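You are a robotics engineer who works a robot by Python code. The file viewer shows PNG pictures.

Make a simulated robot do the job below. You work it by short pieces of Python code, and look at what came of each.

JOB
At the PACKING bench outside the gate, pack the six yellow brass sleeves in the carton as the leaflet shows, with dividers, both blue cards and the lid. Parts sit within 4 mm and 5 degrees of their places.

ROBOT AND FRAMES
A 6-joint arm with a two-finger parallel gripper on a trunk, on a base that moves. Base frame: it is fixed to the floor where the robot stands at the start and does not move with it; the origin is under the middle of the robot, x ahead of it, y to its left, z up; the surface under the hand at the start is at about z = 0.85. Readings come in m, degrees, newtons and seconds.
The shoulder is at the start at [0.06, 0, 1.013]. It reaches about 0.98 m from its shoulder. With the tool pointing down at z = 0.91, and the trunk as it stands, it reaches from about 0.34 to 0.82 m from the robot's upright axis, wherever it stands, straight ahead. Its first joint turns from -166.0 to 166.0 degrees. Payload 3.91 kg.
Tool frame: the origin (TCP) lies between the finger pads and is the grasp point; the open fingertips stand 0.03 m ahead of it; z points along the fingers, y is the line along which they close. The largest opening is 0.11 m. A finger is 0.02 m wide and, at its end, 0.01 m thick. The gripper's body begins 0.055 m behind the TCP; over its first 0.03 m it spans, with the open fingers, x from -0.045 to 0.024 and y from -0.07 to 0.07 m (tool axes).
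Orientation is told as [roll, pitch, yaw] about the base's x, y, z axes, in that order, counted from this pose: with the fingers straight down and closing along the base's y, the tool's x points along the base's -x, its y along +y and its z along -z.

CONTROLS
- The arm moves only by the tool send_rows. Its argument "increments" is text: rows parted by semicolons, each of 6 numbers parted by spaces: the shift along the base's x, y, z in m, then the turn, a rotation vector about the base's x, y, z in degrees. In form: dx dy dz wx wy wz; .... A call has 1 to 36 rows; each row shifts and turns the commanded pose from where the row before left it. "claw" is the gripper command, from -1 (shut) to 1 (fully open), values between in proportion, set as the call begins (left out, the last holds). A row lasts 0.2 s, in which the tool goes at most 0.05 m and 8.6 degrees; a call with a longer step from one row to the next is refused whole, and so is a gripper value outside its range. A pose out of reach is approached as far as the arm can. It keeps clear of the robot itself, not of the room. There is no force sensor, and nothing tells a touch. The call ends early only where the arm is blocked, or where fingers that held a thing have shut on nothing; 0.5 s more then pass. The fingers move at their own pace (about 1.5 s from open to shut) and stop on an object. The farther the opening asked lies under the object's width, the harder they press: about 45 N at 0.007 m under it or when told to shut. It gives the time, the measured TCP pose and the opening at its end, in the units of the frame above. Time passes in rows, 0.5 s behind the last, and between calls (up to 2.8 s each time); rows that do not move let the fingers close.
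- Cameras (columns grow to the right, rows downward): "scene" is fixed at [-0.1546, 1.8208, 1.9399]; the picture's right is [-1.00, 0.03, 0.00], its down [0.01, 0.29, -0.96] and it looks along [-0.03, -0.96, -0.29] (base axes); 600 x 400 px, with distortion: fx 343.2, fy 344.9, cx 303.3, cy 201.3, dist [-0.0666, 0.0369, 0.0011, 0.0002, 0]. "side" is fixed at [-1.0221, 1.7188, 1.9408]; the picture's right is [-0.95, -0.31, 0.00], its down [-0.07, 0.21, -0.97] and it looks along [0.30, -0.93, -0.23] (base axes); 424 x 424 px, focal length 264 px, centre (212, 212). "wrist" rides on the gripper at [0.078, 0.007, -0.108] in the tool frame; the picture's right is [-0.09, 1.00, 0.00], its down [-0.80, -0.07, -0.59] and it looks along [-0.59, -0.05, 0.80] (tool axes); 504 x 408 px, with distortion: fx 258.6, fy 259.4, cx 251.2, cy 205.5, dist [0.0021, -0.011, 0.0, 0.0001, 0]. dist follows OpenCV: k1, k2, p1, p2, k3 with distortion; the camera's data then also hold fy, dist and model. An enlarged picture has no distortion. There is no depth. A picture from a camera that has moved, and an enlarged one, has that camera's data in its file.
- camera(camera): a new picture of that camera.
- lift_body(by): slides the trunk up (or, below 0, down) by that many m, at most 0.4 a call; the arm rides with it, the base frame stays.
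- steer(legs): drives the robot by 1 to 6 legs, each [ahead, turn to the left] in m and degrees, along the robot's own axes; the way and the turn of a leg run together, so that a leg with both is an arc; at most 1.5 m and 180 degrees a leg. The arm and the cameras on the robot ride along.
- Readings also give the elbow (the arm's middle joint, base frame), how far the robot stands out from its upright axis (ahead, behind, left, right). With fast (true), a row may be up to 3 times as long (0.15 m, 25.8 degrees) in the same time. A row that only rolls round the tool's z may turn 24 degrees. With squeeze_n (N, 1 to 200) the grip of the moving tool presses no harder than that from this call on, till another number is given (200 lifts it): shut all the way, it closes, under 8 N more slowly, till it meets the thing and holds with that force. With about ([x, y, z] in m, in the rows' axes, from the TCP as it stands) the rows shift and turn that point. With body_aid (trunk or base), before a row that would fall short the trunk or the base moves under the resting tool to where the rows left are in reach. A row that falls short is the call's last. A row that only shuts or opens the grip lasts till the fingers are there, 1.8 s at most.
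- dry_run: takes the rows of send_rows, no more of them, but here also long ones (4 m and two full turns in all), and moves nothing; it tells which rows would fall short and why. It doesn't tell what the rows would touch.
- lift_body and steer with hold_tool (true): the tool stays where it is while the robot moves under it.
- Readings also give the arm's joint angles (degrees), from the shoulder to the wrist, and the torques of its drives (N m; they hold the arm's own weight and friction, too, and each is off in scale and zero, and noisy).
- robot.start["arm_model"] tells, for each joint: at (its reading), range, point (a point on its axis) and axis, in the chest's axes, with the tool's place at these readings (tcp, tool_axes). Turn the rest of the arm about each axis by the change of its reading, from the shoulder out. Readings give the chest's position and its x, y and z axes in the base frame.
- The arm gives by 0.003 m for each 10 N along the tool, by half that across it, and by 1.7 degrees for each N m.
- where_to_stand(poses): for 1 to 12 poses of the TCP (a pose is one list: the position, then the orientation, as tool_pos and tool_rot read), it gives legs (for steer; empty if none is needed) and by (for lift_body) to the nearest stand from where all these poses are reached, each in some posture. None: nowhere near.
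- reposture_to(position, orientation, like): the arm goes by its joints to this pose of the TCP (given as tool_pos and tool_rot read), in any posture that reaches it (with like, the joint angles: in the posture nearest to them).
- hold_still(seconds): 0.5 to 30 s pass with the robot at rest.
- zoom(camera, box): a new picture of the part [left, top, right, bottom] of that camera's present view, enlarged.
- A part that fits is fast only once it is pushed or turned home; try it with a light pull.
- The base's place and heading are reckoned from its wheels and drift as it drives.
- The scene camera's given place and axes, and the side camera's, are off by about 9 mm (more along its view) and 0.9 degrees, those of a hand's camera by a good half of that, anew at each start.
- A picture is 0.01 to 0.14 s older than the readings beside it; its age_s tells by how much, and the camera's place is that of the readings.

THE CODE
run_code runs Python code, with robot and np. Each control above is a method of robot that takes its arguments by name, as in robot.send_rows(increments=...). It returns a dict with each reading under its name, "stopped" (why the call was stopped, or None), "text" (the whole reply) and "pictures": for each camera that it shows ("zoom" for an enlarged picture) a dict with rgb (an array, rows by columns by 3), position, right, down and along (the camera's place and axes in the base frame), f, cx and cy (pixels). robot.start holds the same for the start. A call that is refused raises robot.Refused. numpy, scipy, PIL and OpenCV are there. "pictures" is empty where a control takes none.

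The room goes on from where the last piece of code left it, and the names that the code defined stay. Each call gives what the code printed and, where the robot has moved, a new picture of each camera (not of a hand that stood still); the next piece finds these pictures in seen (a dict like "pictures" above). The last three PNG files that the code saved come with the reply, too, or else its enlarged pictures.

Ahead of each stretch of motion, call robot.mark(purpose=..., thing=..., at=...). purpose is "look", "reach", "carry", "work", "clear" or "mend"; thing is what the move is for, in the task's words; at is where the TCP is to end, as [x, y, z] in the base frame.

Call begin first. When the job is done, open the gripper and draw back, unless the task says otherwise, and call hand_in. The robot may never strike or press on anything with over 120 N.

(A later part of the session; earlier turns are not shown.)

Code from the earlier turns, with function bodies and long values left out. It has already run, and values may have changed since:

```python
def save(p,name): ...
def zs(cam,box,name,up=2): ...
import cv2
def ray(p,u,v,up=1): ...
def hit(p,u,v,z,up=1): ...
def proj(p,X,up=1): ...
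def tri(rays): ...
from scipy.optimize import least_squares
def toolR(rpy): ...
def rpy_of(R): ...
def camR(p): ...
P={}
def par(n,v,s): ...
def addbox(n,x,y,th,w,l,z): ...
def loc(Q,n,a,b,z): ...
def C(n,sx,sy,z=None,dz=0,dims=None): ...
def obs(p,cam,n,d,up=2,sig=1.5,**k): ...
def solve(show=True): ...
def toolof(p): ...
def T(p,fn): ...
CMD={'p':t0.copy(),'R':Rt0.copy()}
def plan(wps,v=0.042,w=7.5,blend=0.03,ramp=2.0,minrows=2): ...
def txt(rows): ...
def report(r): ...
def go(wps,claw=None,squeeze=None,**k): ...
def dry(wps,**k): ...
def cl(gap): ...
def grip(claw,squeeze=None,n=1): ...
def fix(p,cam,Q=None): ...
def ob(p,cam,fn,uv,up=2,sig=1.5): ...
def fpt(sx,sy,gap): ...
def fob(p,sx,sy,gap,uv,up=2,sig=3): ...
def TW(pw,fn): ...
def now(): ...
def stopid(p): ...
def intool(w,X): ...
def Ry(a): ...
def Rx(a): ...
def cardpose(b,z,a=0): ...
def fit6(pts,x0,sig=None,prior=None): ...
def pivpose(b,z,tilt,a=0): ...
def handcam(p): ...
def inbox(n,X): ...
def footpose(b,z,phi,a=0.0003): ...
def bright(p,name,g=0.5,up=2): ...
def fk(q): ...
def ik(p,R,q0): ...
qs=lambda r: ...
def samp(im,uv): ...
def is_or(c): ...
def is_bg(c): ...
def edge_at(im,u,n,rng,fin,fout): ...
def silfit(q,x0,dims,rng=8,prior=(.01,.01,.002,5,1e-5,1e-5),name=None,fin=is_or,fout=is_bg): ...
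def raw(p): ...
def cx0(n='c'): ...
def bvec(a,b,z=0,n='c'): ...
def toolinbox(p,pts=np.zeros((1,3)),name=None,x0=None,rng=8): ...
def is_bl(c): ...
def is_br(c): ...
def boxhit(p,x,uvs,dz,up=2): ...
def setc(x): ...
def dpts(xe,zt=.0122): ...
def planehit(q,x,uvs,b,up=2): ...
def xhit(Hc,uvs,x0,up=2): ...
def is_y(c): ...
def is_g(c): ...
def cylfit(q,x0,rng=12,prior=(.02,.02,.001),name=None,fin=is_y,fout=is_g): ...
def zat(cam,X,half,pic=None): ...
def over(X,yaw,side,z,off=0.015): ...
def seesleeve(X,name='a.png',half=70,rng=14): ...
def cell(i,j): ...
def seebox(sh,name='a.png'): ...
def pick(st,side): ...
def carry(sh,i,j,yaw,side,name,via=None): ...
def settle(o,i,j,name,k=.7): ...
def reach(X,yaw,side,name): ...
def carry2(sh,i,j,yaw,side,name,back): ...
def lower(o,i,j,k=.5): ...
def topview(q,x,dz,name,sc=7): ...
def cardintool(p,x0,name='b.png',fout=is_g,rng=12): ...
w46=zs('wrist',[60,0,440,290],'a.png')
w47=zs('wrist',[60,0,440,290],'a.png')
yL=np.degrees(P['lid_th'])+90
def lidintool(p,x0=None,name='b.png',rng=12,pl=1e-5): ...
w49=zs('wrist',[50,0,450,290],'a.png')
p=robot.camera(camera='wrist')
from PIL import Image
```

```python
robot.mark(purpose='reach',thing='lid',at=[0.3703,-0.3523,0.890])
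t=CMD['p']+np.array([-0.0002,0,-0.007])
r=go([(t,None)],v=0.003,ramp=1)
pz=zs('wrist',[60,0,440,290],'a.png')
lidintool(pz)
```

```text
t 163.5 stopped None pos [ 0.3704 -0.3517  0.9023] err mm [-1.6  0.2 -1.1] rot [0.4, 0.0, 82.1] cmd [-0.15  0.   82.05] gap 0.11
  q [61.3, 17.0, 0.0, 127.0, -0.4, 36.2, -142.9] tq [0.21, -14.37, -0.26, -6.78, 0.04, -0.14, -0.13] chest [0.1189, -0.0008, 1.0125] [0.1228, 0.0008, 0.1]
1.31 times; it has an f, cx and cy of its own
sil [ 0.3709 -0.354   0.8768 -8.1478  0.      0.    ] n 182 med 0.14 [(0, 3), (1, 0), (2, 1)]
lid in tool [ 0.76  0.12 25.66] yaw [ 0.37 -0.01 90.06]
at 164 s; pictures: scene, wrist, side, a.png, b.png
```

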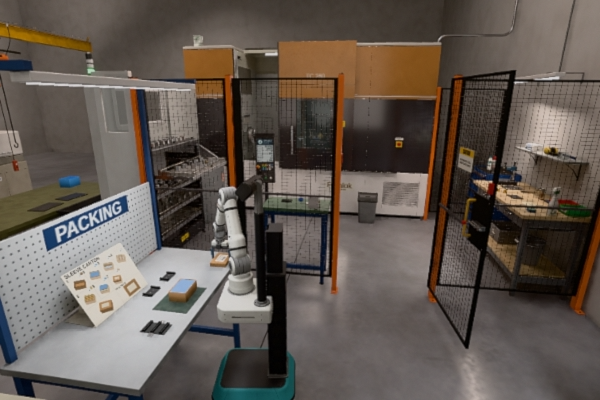

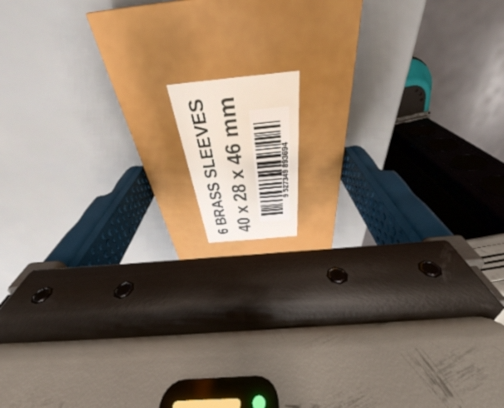

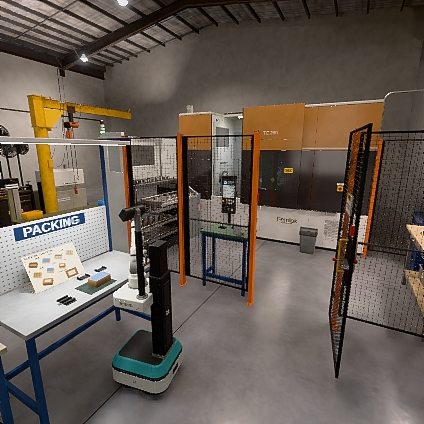

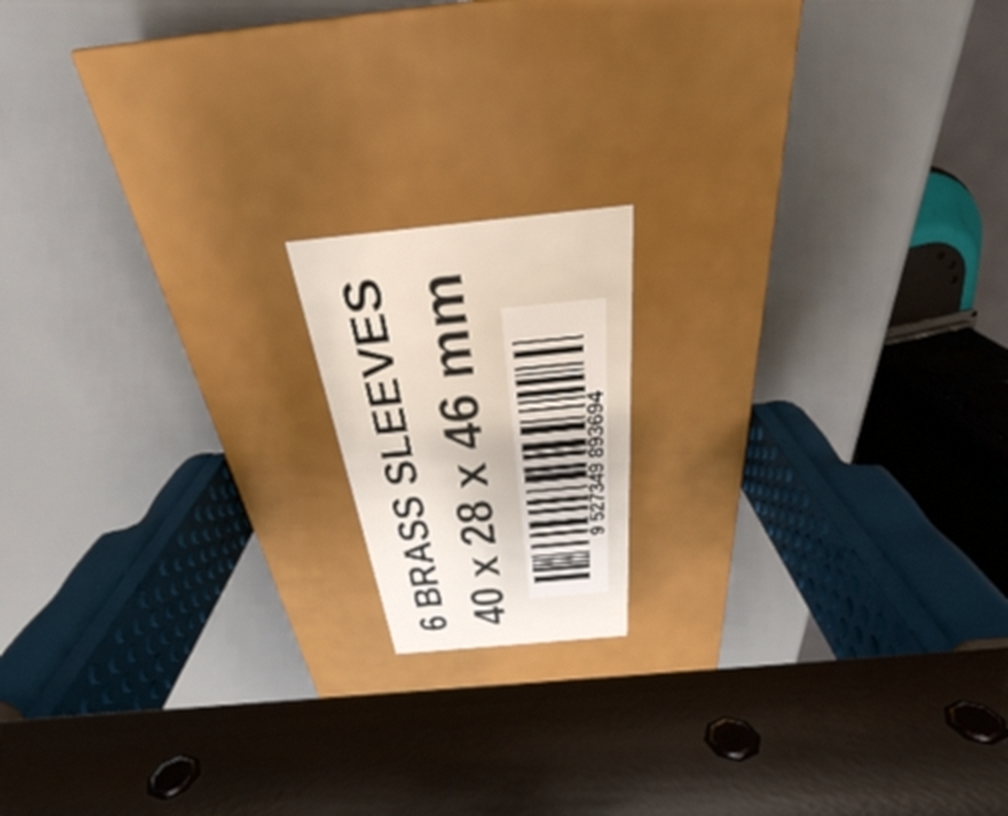

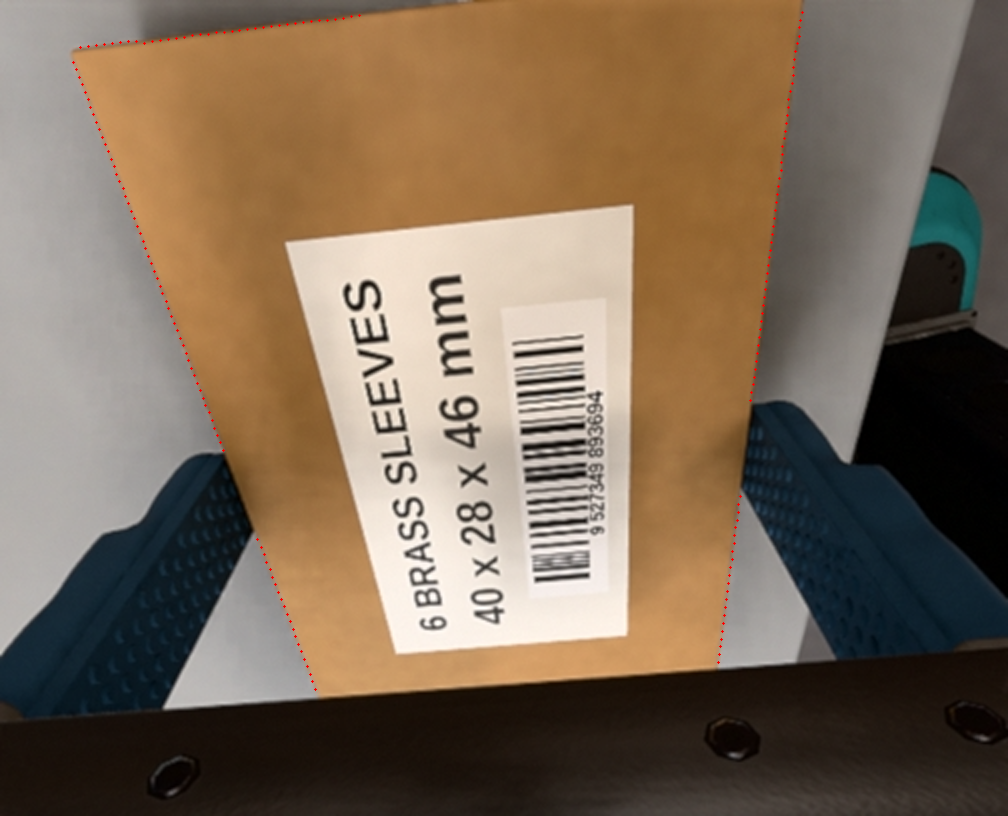

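```python
wL0=pz
t=CMD['p']+np.array([0,0,-0.0125])
r=go([(t,None)],v=0.006,ramp=1)
wL1=zs('wrist',[60,0,440,290],'a.png')
r=grip(-1,squeeze=30,n=3)
wL2=zs('wrist',[60,0,440,290],'c.png')
lidintool(wL2)
```

```text
t 164.9 stopped None pos [ 0.3732 -0.3511  0.8913] err mm [1.2 0.8 0.4] rot [0.2, 0.0, 82.1] cmd [-0.15  0.   82.05] gap 0.11
  q [61.3, 18.3, 0.0, 127.4, -0.3, 34.4, -143.0] tq [0.24, -13.8, -0.3, -6.96, -0.01, 0.02, -0.15] chest [0.1189, -0.0008, 1.0126] [0.1228, 0.0008, 0.1]
1.31 times; it has an f, cx and cy of its own
t 165.8 stopped None pos [ 0.3732 -0.3512  0.8911] err mm [1.2 0.7 0.2] rot [0.2, 0.0, 82.1] cmd [-0.15  0.   82.05] gap 0.1087
  q [61.3, 18.4, 0.0, 127.4, -0.3, 34.4, -143.0] tq [-0.12, -14.13, -0.34, -6.51, 0.07, -0.08, -0.22] chest [0.1189, -0.0007, 1.0126] [0.1228, 0.0008, 0.1]
1.31 times; it has an f, cx and cy of its own
sil [ 0.372  -0.3534  0.8763 -8.0467  0.      0.    ] n 177 med 0.14 [(0, 3), (1, 0), (2, 1)]
lid in tool [ 0.76 -0.12 14.3 ] yaw [ 0.13  0.05 90.  ]
at 166 s; pictures: scene, wrist, side, a.png, c.png, b.png
```

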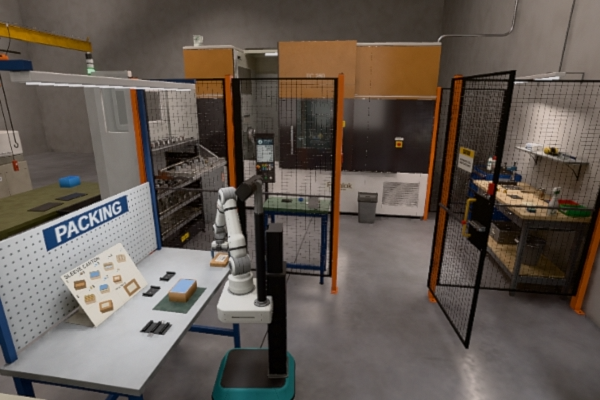

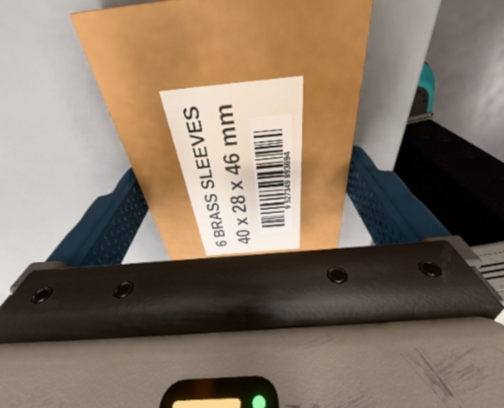

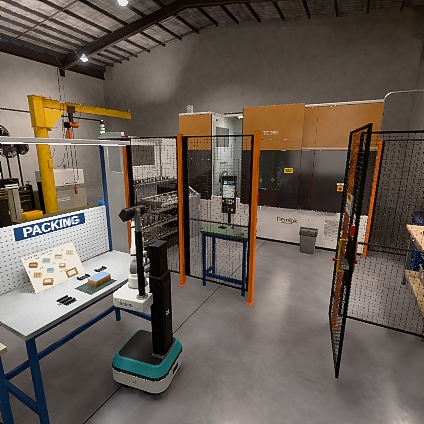

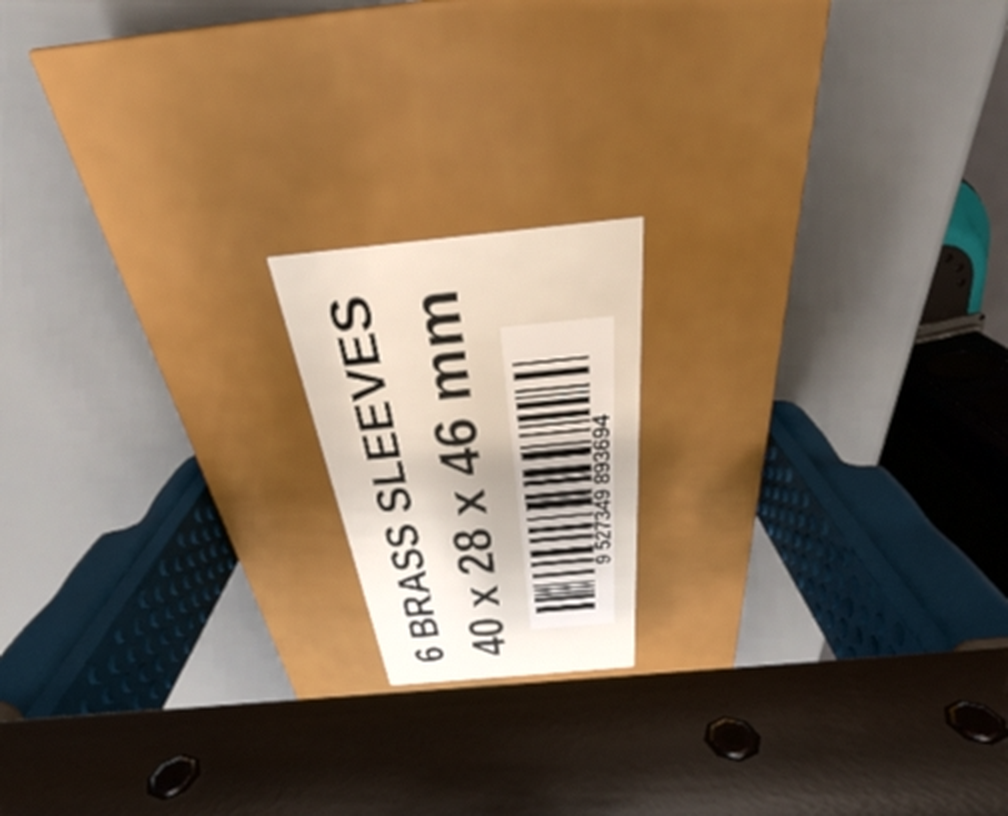

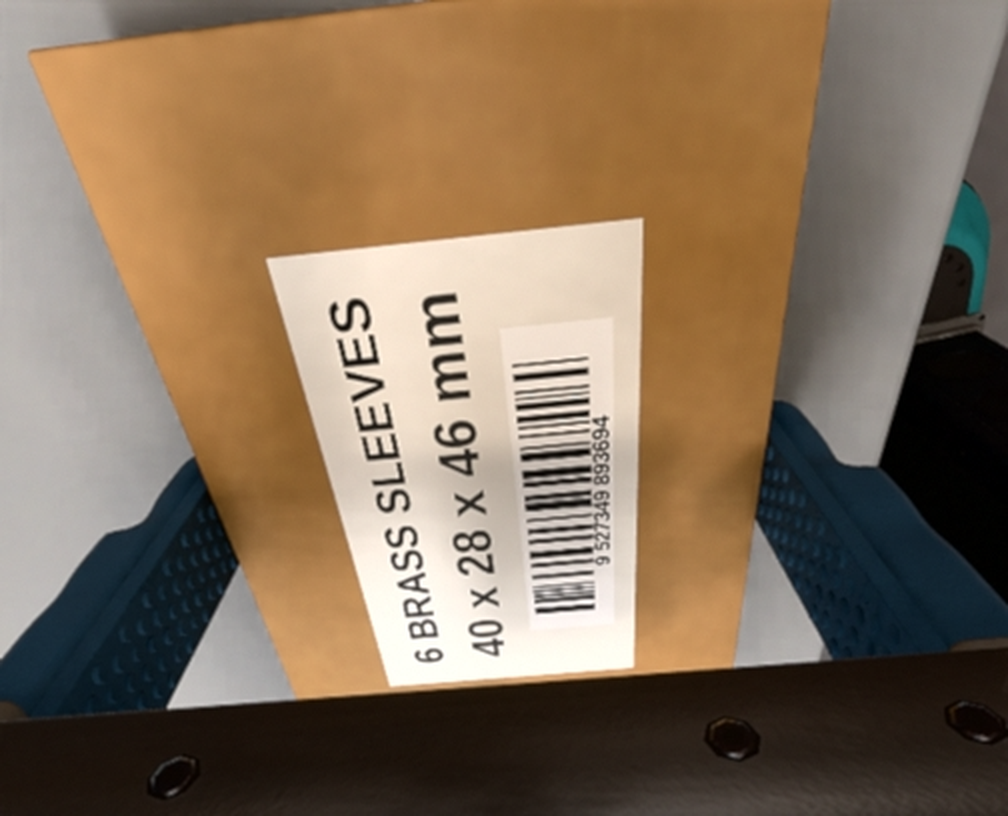

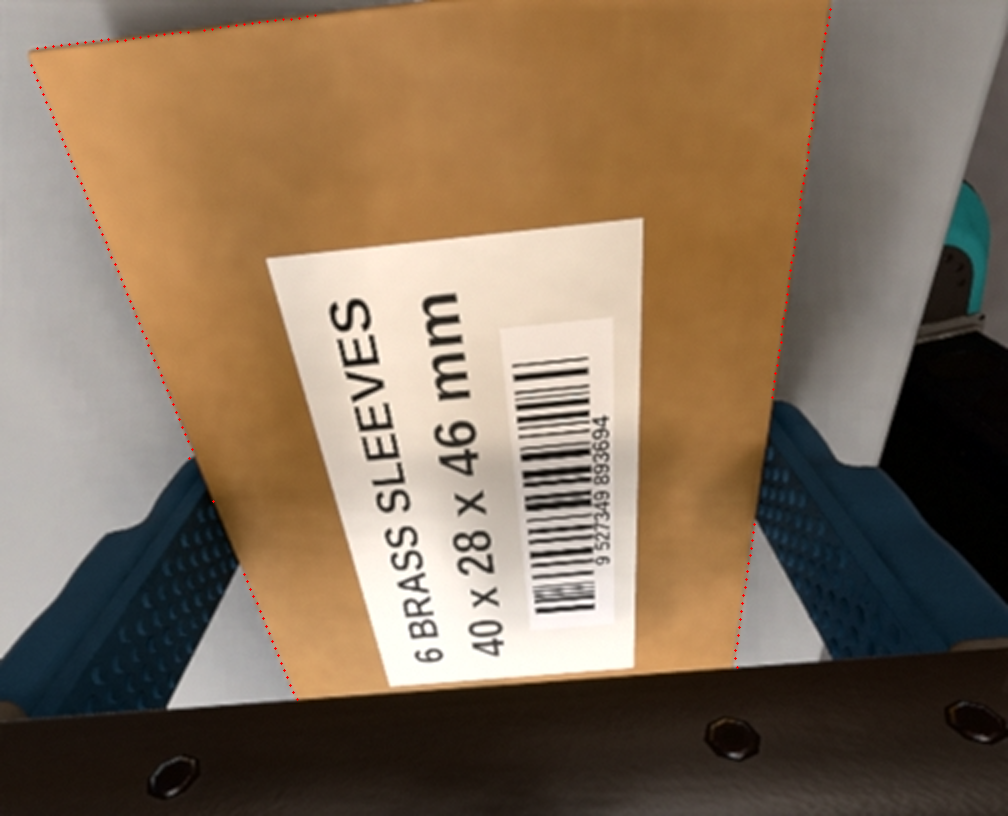

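```python
hov=loc(P,'c',-0.0002,-0.0015,0.966)
robot.mark(purpose='carry',thing='lid',at=[float(hov[0]),float(hov[1]),0.931])
p0=CMD['p'].copy()
wps=[(p0+[0,0,0.05],None),([0.392,-0.29,0.985],[-0.2,-0.05,82.1])]
print(dry(wps+[([hov[0],hov[1],0.985],[-0.2,-0.1,82.38]),(hov,None)]))
r=go(wps,v=0.025,blend=0.03)
wL3=zs('wrist',[60,0,440,290],'a.png')
```

```text
15 every row is in reach
None
t 167.9 stopped None pos [ 0.3899 -0.2903  0.984 ] err mm [-2.1 -0.3 -1. ] rot [-0.2, 0.0, 81.8] cmd [-0.2  -0.05 82.1 ] gap 0.1087
  q [54.0, 3.0, 0.0, 129.2, 0.1, 47.6, -135.9] tq [-0.25, -9.89, -0.41, -8.31, -0.01, 0.04, -0.05] chest [0.1189, -0.0008, 1.0126] [0.1228, 0.0008, 0.1]
1.31 times; it has an f, cx and cy of its own
at 168 s; pictures: scene, wrist, side, a.png
```

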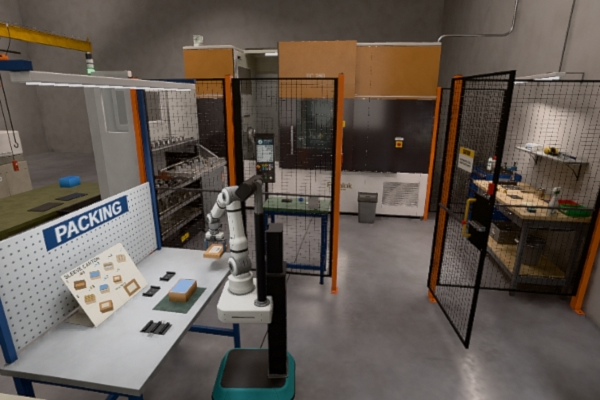

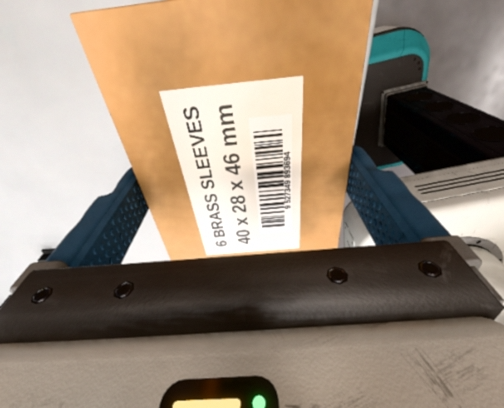

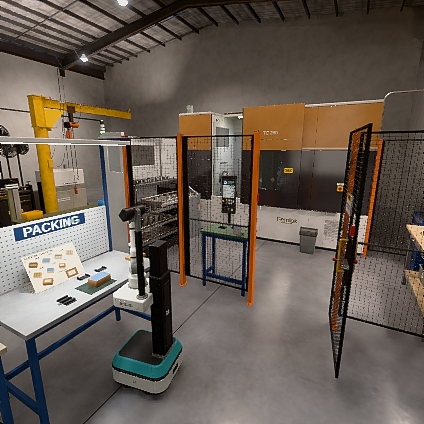

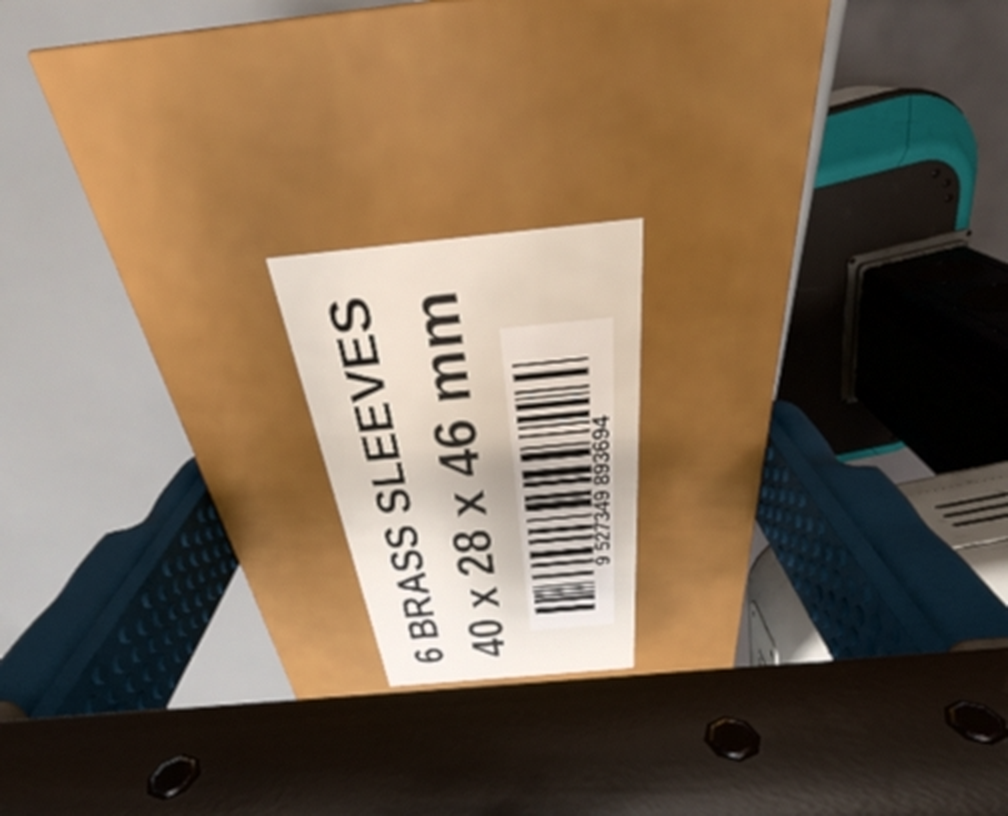

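```python
wps=[([0.475,-0.10,0.990],None),([hov[0],hov[1],0.988],[-0.2,-0.1,82.38]),(hov,None)]
r=go(wps,v=0.035,blend=0.04,ramp=3)
wL4=zs('wrist',[60,0,440,290],'a.png')
wF4=robot.camera(camera='wrist')['pictures']['wrist']
s4=zs('scene',[163,265,207,305],'b.png'); d4=zs('side',[76,254,120,298],'c.png')
```

```text
t 171.2 stopped None pos [0.5011 0.0715 0.9644] err mm [-2.1 -0.5 -1.6] rot [-0.2, 0.0, 82.4] cmd [-0.2  -0.1  82.38] gap 0.1087
  q [-12.7, 1.2, 0.0, 135.2, -0.1, 43.4, -69.6] tq [0.5, -8.63, -0.41, -8.11, 0.05, 0.02, -0.15] chest [0.119, -0.0007, 1.0126] [0.1228, 0.0008, 0.1]
1.31 times; it has an f, cx and cy of its own
9.70 times; it has an f, cx and cy of its own
9.64 times; it has an f, cx and cy of its own
at 171 s; pictures: scene, wrist, side, a.png, b.png, c.png
```

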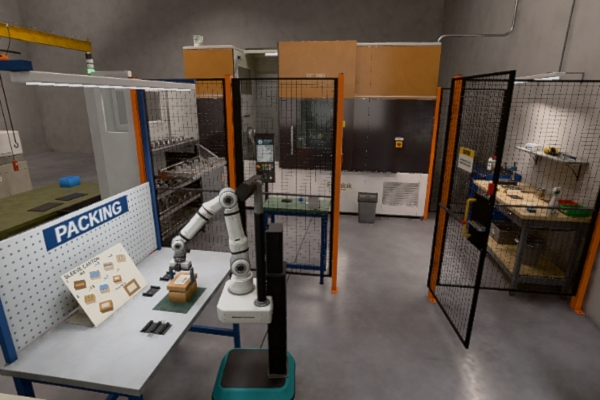

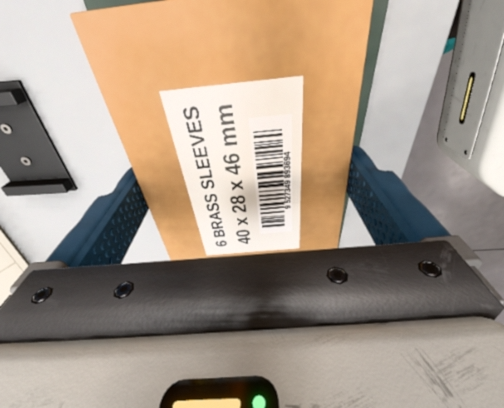

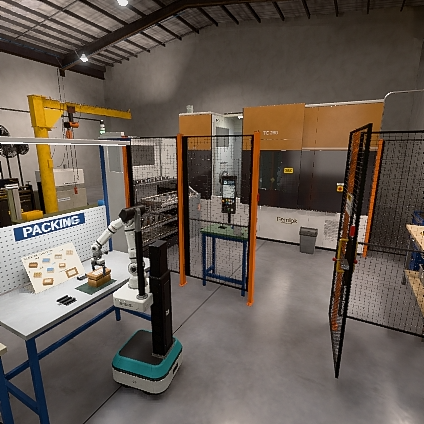

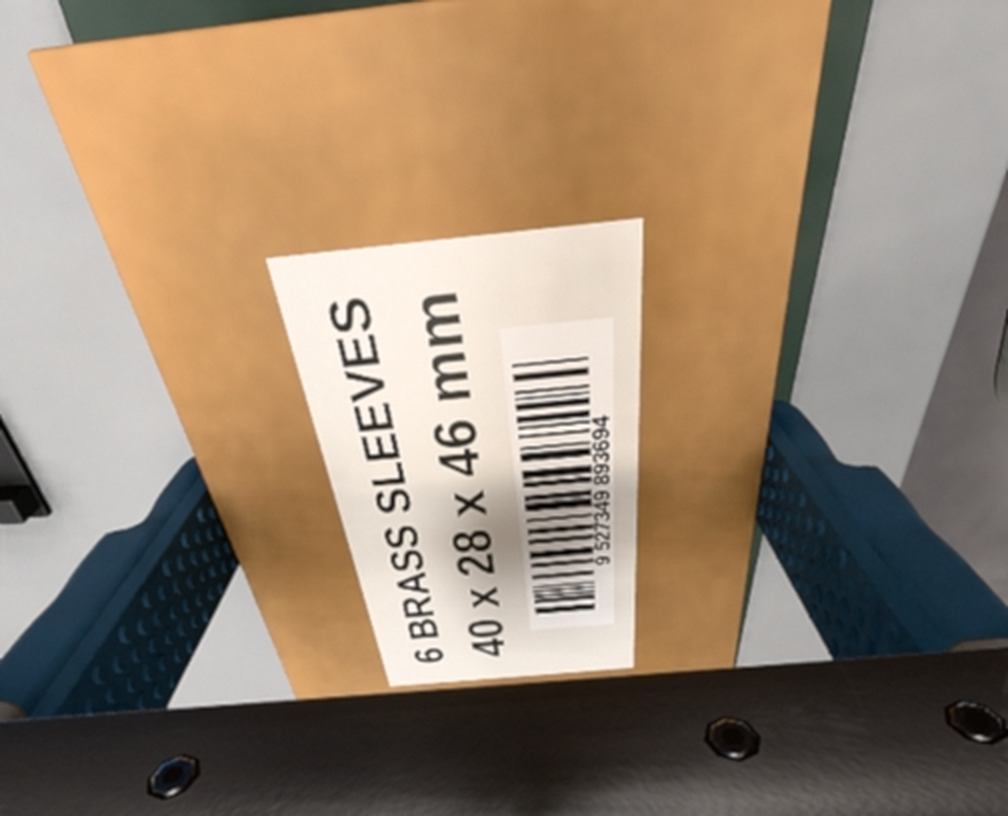

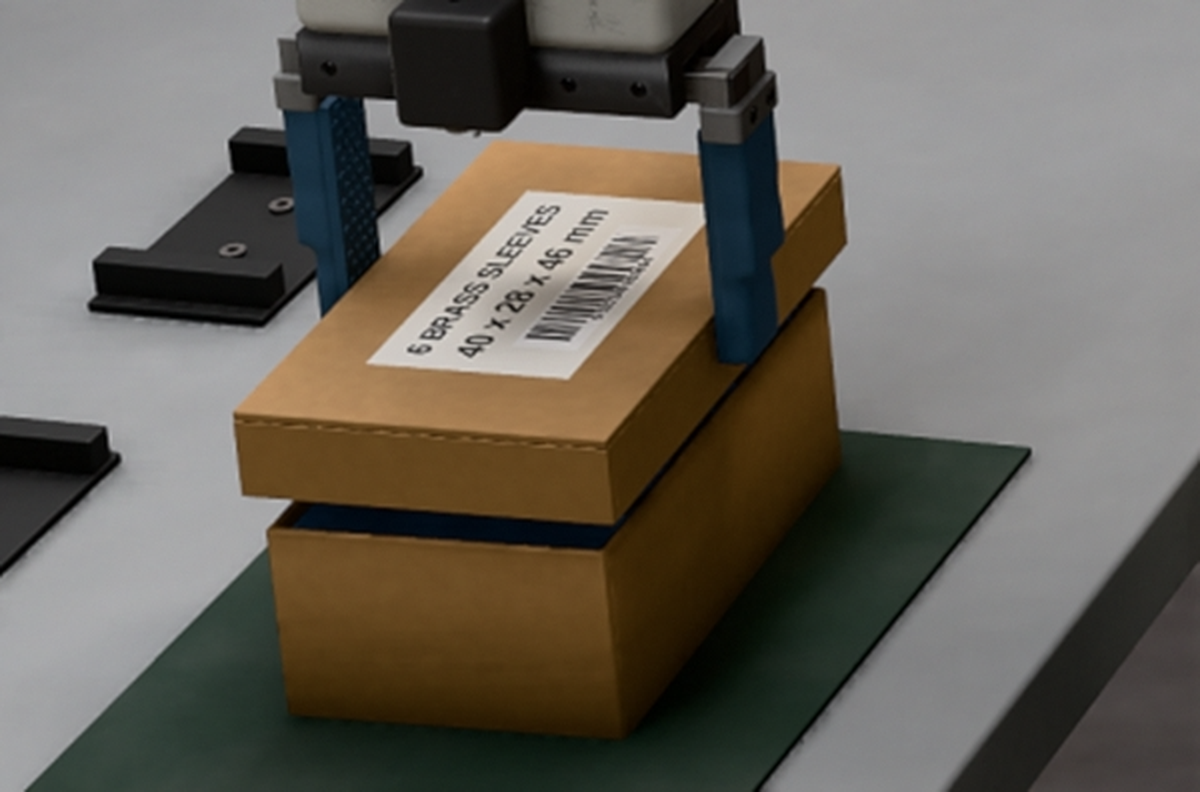

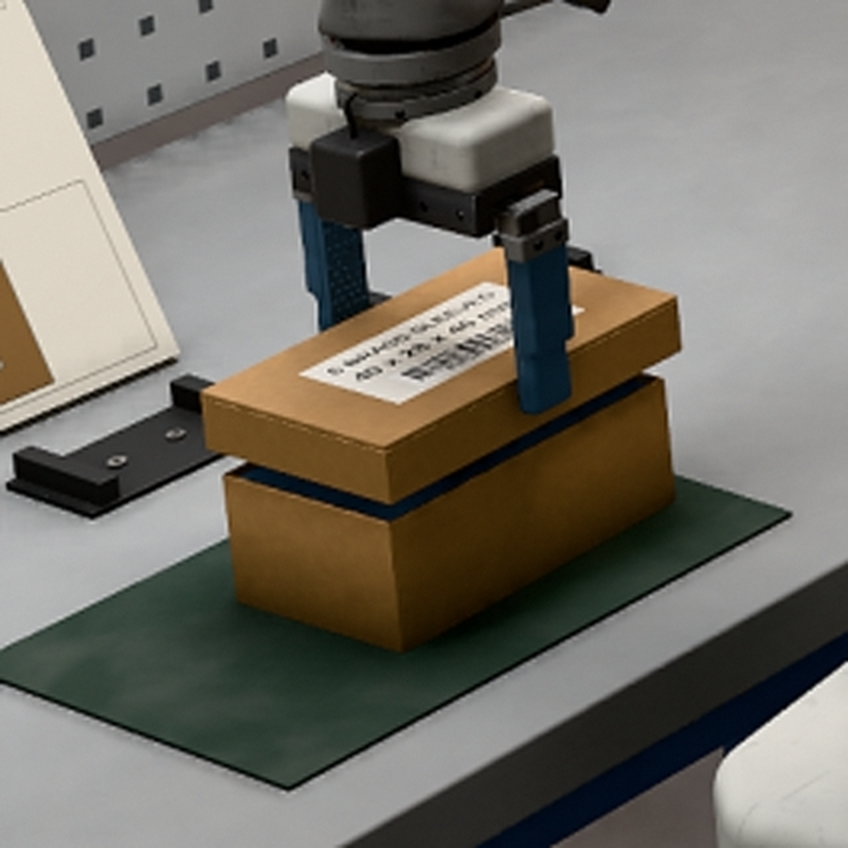

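```python
def bx(x,d):
    c,s=np.cos(np.radians(x[3])),np.sin(np.radians(x[3])); w=d[0]/2;l=d[1]/2
    return np.array([[x[0]+c*a*w-s*b*l,x[1]+s*a*w+c*b*l,x[2]-h] for h in(0,d[2]) for a,b in((-1,-1),(1,-1),(1,1),(-1,1))])
DL=(.109,.1575,.0255);DC=(.1,.1485,.0595)
qs,qd=fix(s4,'scene'),fix(d4,'side')
ob=[(0,'L',{2:(234,412),3:(606,443),0:(840,165),1:(494,141),6:(243,494),7:(613,525),4:(846,241)}),
    (0,'C',{2:(267,528),3:(602,551),0:(826,290),6:(289,713),7:(621,739),4:(842,467)}),
    (1,'L',{2:(202,392),3:(386,448),0:(678,295),1:(500,249),6:(207,449),7:(390,505),4:(681,348)}),
    (1,'C',{2:(223,475),3:(389,521),0:(664,378),6:(237,602),7:(402,652),4:(675,500)})]
def res(x):
    o=[]
    for k,n,d in ob:
        X=bx(x[:4],DL) if n=='L' else bx(x[4:8],DC)
        o.append((proj((qs,qd)[k],X[list(d)],2)+(x[8]*np.array([0,1]) if k else 0)-np.array(list(d.values()))).ravel())
    return np.concatenate(o)
s=least_squares(res,[.503,.073,.95,-7.6,.503,.073,.913,-7.6,0],x_scale=[.001,.001,.001,.5]*2+[1]);x=s.x
print(x,np.round(s.fun,1))
c,sn=np.cos(np.radians(x[7])),np.sin(np.radians(x[7]));d=x[:3]-x[4:7]
print('lid rel carton',1000*(d[0]*c+d[1]*sn),1000*(-d[0]*sn+d[1]*c),1000*d[2],x[3]-x[7])
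xLC=x.copy()
Image.fromarray(w47['rgb']).resize((1008,816)).save('a.png');Image.fromarray(w46['rgb']).resize((1008,816)).save('b.png')
```

```text
[ 0.5019  0.0702  0.9506 -7.8379  0.5028  0.0722  0.913  -8.0895 -0.1147] [-1.2  2.9 -1.2 -1.8  0.3  0.3  0.6  1.6 -0.1  1.4  0.5 -2.9  1.5  0.1
 -2.7  1.1  0.5  3.6  0.2 -2.8 -1.7  0.5  1.6  0.9  0.9 -5.1 -0.5  1.2
 -1.3 -1.8 -0.6  0.9 -0.7  0.1  1.  -0.7  0.8 -2.7  1.3  1.  -0.9 -1.6
 -0.3  2.8  0.9  0.3 -0.  -1.5  0.8  1.1  1.5  1. ]
lid rel carton -0.6293590962793403 -2.0658801093756076 37.60435013948693 0.2516167459960714
at 171 s; pictures: a.png, b.png
```

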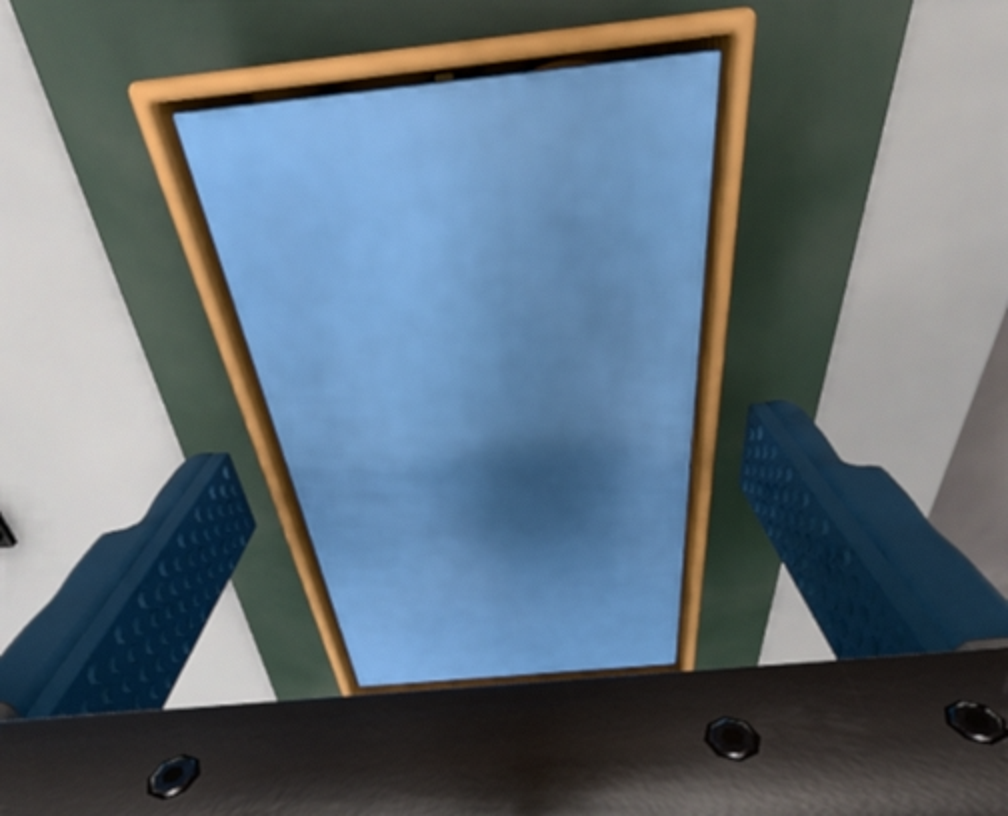

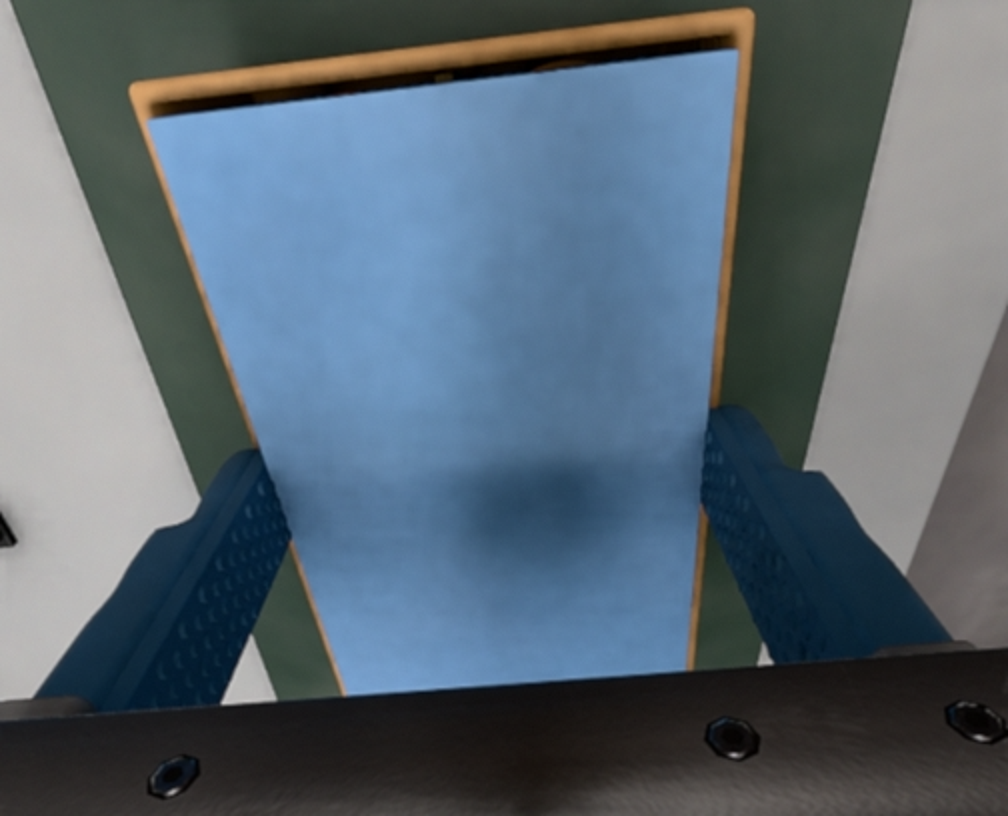

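```python
def edgepts(im,a,b,rng=4,step=5):
    a=np.array(a,float)/2;b=np.array(b,float)/2;d=b-a;L=np.linalg.norm(d);n=np.array([d[1],-d[0]])/L
    T=lambda c:np.ones(len(c),bool)
    E=[edge_at(im,a+d*t/L,n,rng,T,T) for t in np.arange(3,L-3,step)]
    return np.array([e for e in E if e is not None])
o47,x47=toolinbox(w47)
q47=raw(w47)
def inC(X,x):
    c,s=np.cos(np.radians(x[3])),np.sin(np.radians(x[3]));d=np.atleast_2d(X)-x[:3];return np.c_[d[:,:2]@[c,s],d[:,:2]@[-s,c],d[:,2]]
def matl(q,a,b,z=.853):
    E=edgepts(q['rgb'],a,b,step=2);X=inC(np.array([hit(q,u,v,z) for u,v in E]),x47);return X
def show(X,ys):
    f=np.polyfit(X[:,1],X[:,0],1);print(len(X),'y',X[:,1].min().round(3),X[:,1].max().round(3),'slope',np.degrees(f[0]).round(2),'x@',np.round(1000*np.polyval(f,ys),2))
show(matl(q47,(12,0),(185,455)),[-.075]);show(matl(q47,(913,0),(816,415)),[-.075,0])
q4=raw(wL4)
show(matl(q4,(60,0),(76,42)),[-.075]);show(matl(q4,(872,0),(790,400)),[-.075,0])
print(inC(q4['tp'],x47)*1000, rpy_of(q4['tR']),x47)
for w_,c_,nm in((w47,(8,268),'a.png'),(wL4,(22,254),'b.png')):
    im=np.pad(w_['rgb'],((0,0),(30,0),(0,0)))[c_[1]-25:c_[1]+25,c_[0]+5:c_[0]+55]
    Image.fromarray((255*(im/255.)**.6).astype(np.uint8)).resize((800,800),Image.BICUBIC).save(nm)
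```

```text
sil [ 0.5016  0.0727  0.9133 -7.5577  0.      0.    ] n 230 med 0.07 [(0, 3), (1, 0), (2, 1)]
yaw rel [-0.08  0.05 90.  ] in box mm (z from rim) [[-0.44  0.88 31.02]]
117 y -0.089 0.018 slope 2.36 x@ [96.97]
104 y -0.072 0.024 slope 2.39 x@ [-102.42  -99.3 ]
8 y -0.093 -0.087 slope 2.62 x@ [96.44]
100 y -0.074 0.026 slope 2.36 x@ [-102.58  -99.5 ]
[[-0.8823 -0.9507 51.6492]] [-0.1154  0.0274 82.4718] [ 0.5016  0.0727  0.9133 -7.5577  0.      0.    ]
at 171 s; pictures: a.png, b.png
```

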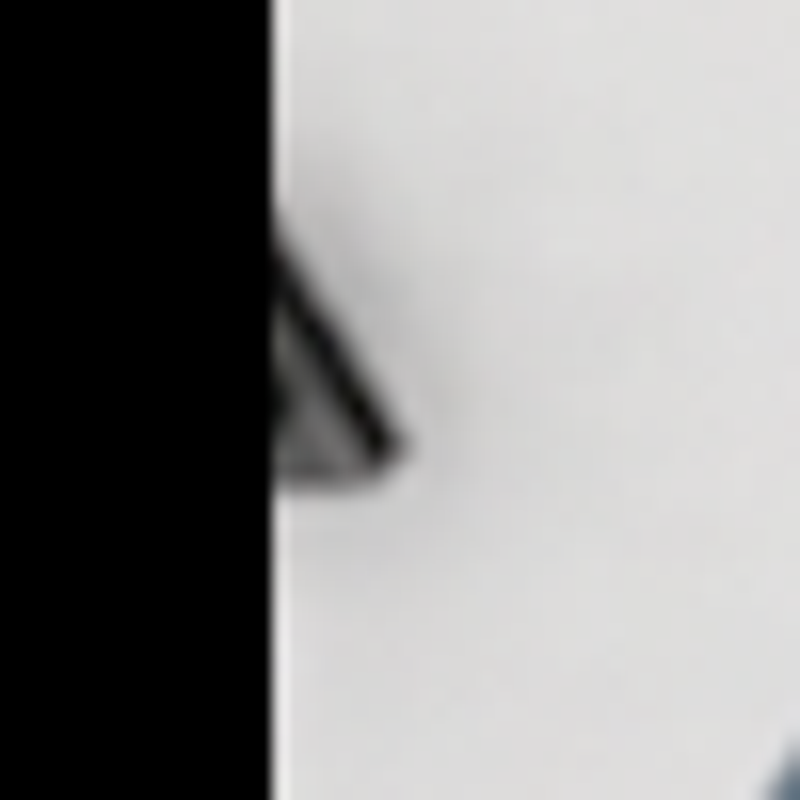

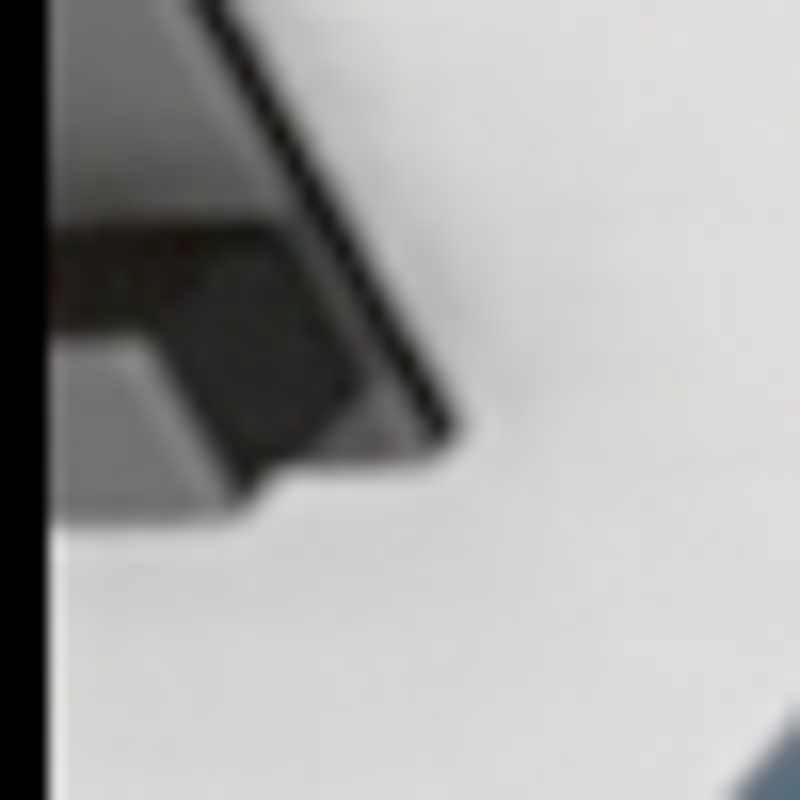

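```python
def cp(c_,u,v): return (c_[0]-25+(u+.5)/16-.5, c_[1]-25+(v+.5)/16-.5)
for (ua,va),(ub,vb),z in (((413,448),(469,430),.851),((350,490),(410,469),.854)):
    A=inC(hit(q47,*cp((8,268),ua,va),z),x47);B=inC(hit(q4,*cp((22,254),ub,vb),z),x47);print(A*1000,B*1000,(A-B)*1000)
print('lid centre by reading',inC(q4['tp']+q4['tR']@np.array([.00076,-.0001,.0398]),x47)*1000)
```

```text
[[172.7284  48.3962 -62.3272]] [[171.4518  47.5442 -62.3272]] [[1.2767 0.852  0.    ]]
[[173.7933  48.401  -59.3272]] [[172.7061  47.6468 -59.3272]] [[1.0872 0.7542 0.    ]]
lid centre by reading [[-0.7018 -1.7296 11.8499]]
at 171 s; pictures: none, as the robot has not moved
```

```python
t=CMD['p']+bvec(0.0003,0.0011,-0.009)
r=go([(t,None)],v=0.005,ramp=1)
wL5=zs('wrist',[60,0,440,290],'a.png')
s5=zs('scene',[163,265,207,305],'b.png'); d5=zs('side',[76,254,120,298],'c.png')
q5=raw(wL5)
print('lid centre by reading',inC(q5['tp']+q5['tR']@np.array([.00076,-.0001,.0398]),x47)*1000,rpy_of(q5['tR']))
def shift(a,b,box,m=25):
    l,t,r,bo=box; A=cv2.cvtColor(a['rgb'],cv2.COLOR_RGB2GRAY).astype(np.float32);B=cv2.cvtColor(b['rgb'],cv2.COLOR_RGB2GRAY).astype(np.float32)
    T=cv2.resize(A[t:bo,l:r],None,fx=8,fy=8,interpolation=cv2.INTER_CUBIC);S=cv2.resize(B[t-m:bo+m+30,l-m:r+m],None,fx=8,fy=8,interpolation=cv2.INTER_CUBIC)
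    M=cv2.matchTemplate(S,T,cv2.TM_CCOEFF_NORMED);_,v,_,p=cv2.minMaxLoc(M);return np.array(p)/8-m,v
def lidmove(s_,d_):
    a,va=shift(s4,s_,(205,105,320,180));b,vb=shift(d4,d_,(150,145,250,203))
    X=xLC[:3]
    f=lambda d:np.r_[proj(qs,X+d)[0]-proj(qs,X)[0]-a,proj(qd,X+d)[0]-proj(qd,X)[0]-b]
    s=least_squares(f,[0,0,0],x_scale=.001);d=inC(x47[:3]+s.x,x47)[0]*1000;print('lid moved since hover (carton axes)',d.round(2),s.fun.round(2),va,vb);return d
lidmove(s5,d5)
```

```text
t 172.1 stopped None pos [0.5029 0.0731 0.9553] err mm [-0.7  0.  -1.7] rot [-0.2, 0.0, 82.4] cmd [-0.2  -0.1  82.38] gap 0.1087
  q [-12.8, 2.5, 0.0, 135.6, -0.1, 41.7, -69.5] tq [0.34, -9.49, -0.34, -7.48, -0.02, -0.08, -0.12] chest [0.119, -0.0006, 1.0126] [0.1228, 0.0008, 0.1]
1.31 times; it has an f, cx and cy of its own
9.70 times; it has an f, cx and cy of its own
9.64 times; it has an f, cx and cy of its own
lid centre by reading [[ 2.1403 -0.6839  3.2215]] [-0.2304  0.0593 82.4185]
lid moved since hover (carton axes) [ 1.51  1.23 -9.35] [ 0.01  0.14  0.02 -0.2 ] 0.9803310036659241 0.9440507292747498
at 172 s; pictures: scene, wrist, side, a.png, b.png, c.png
```

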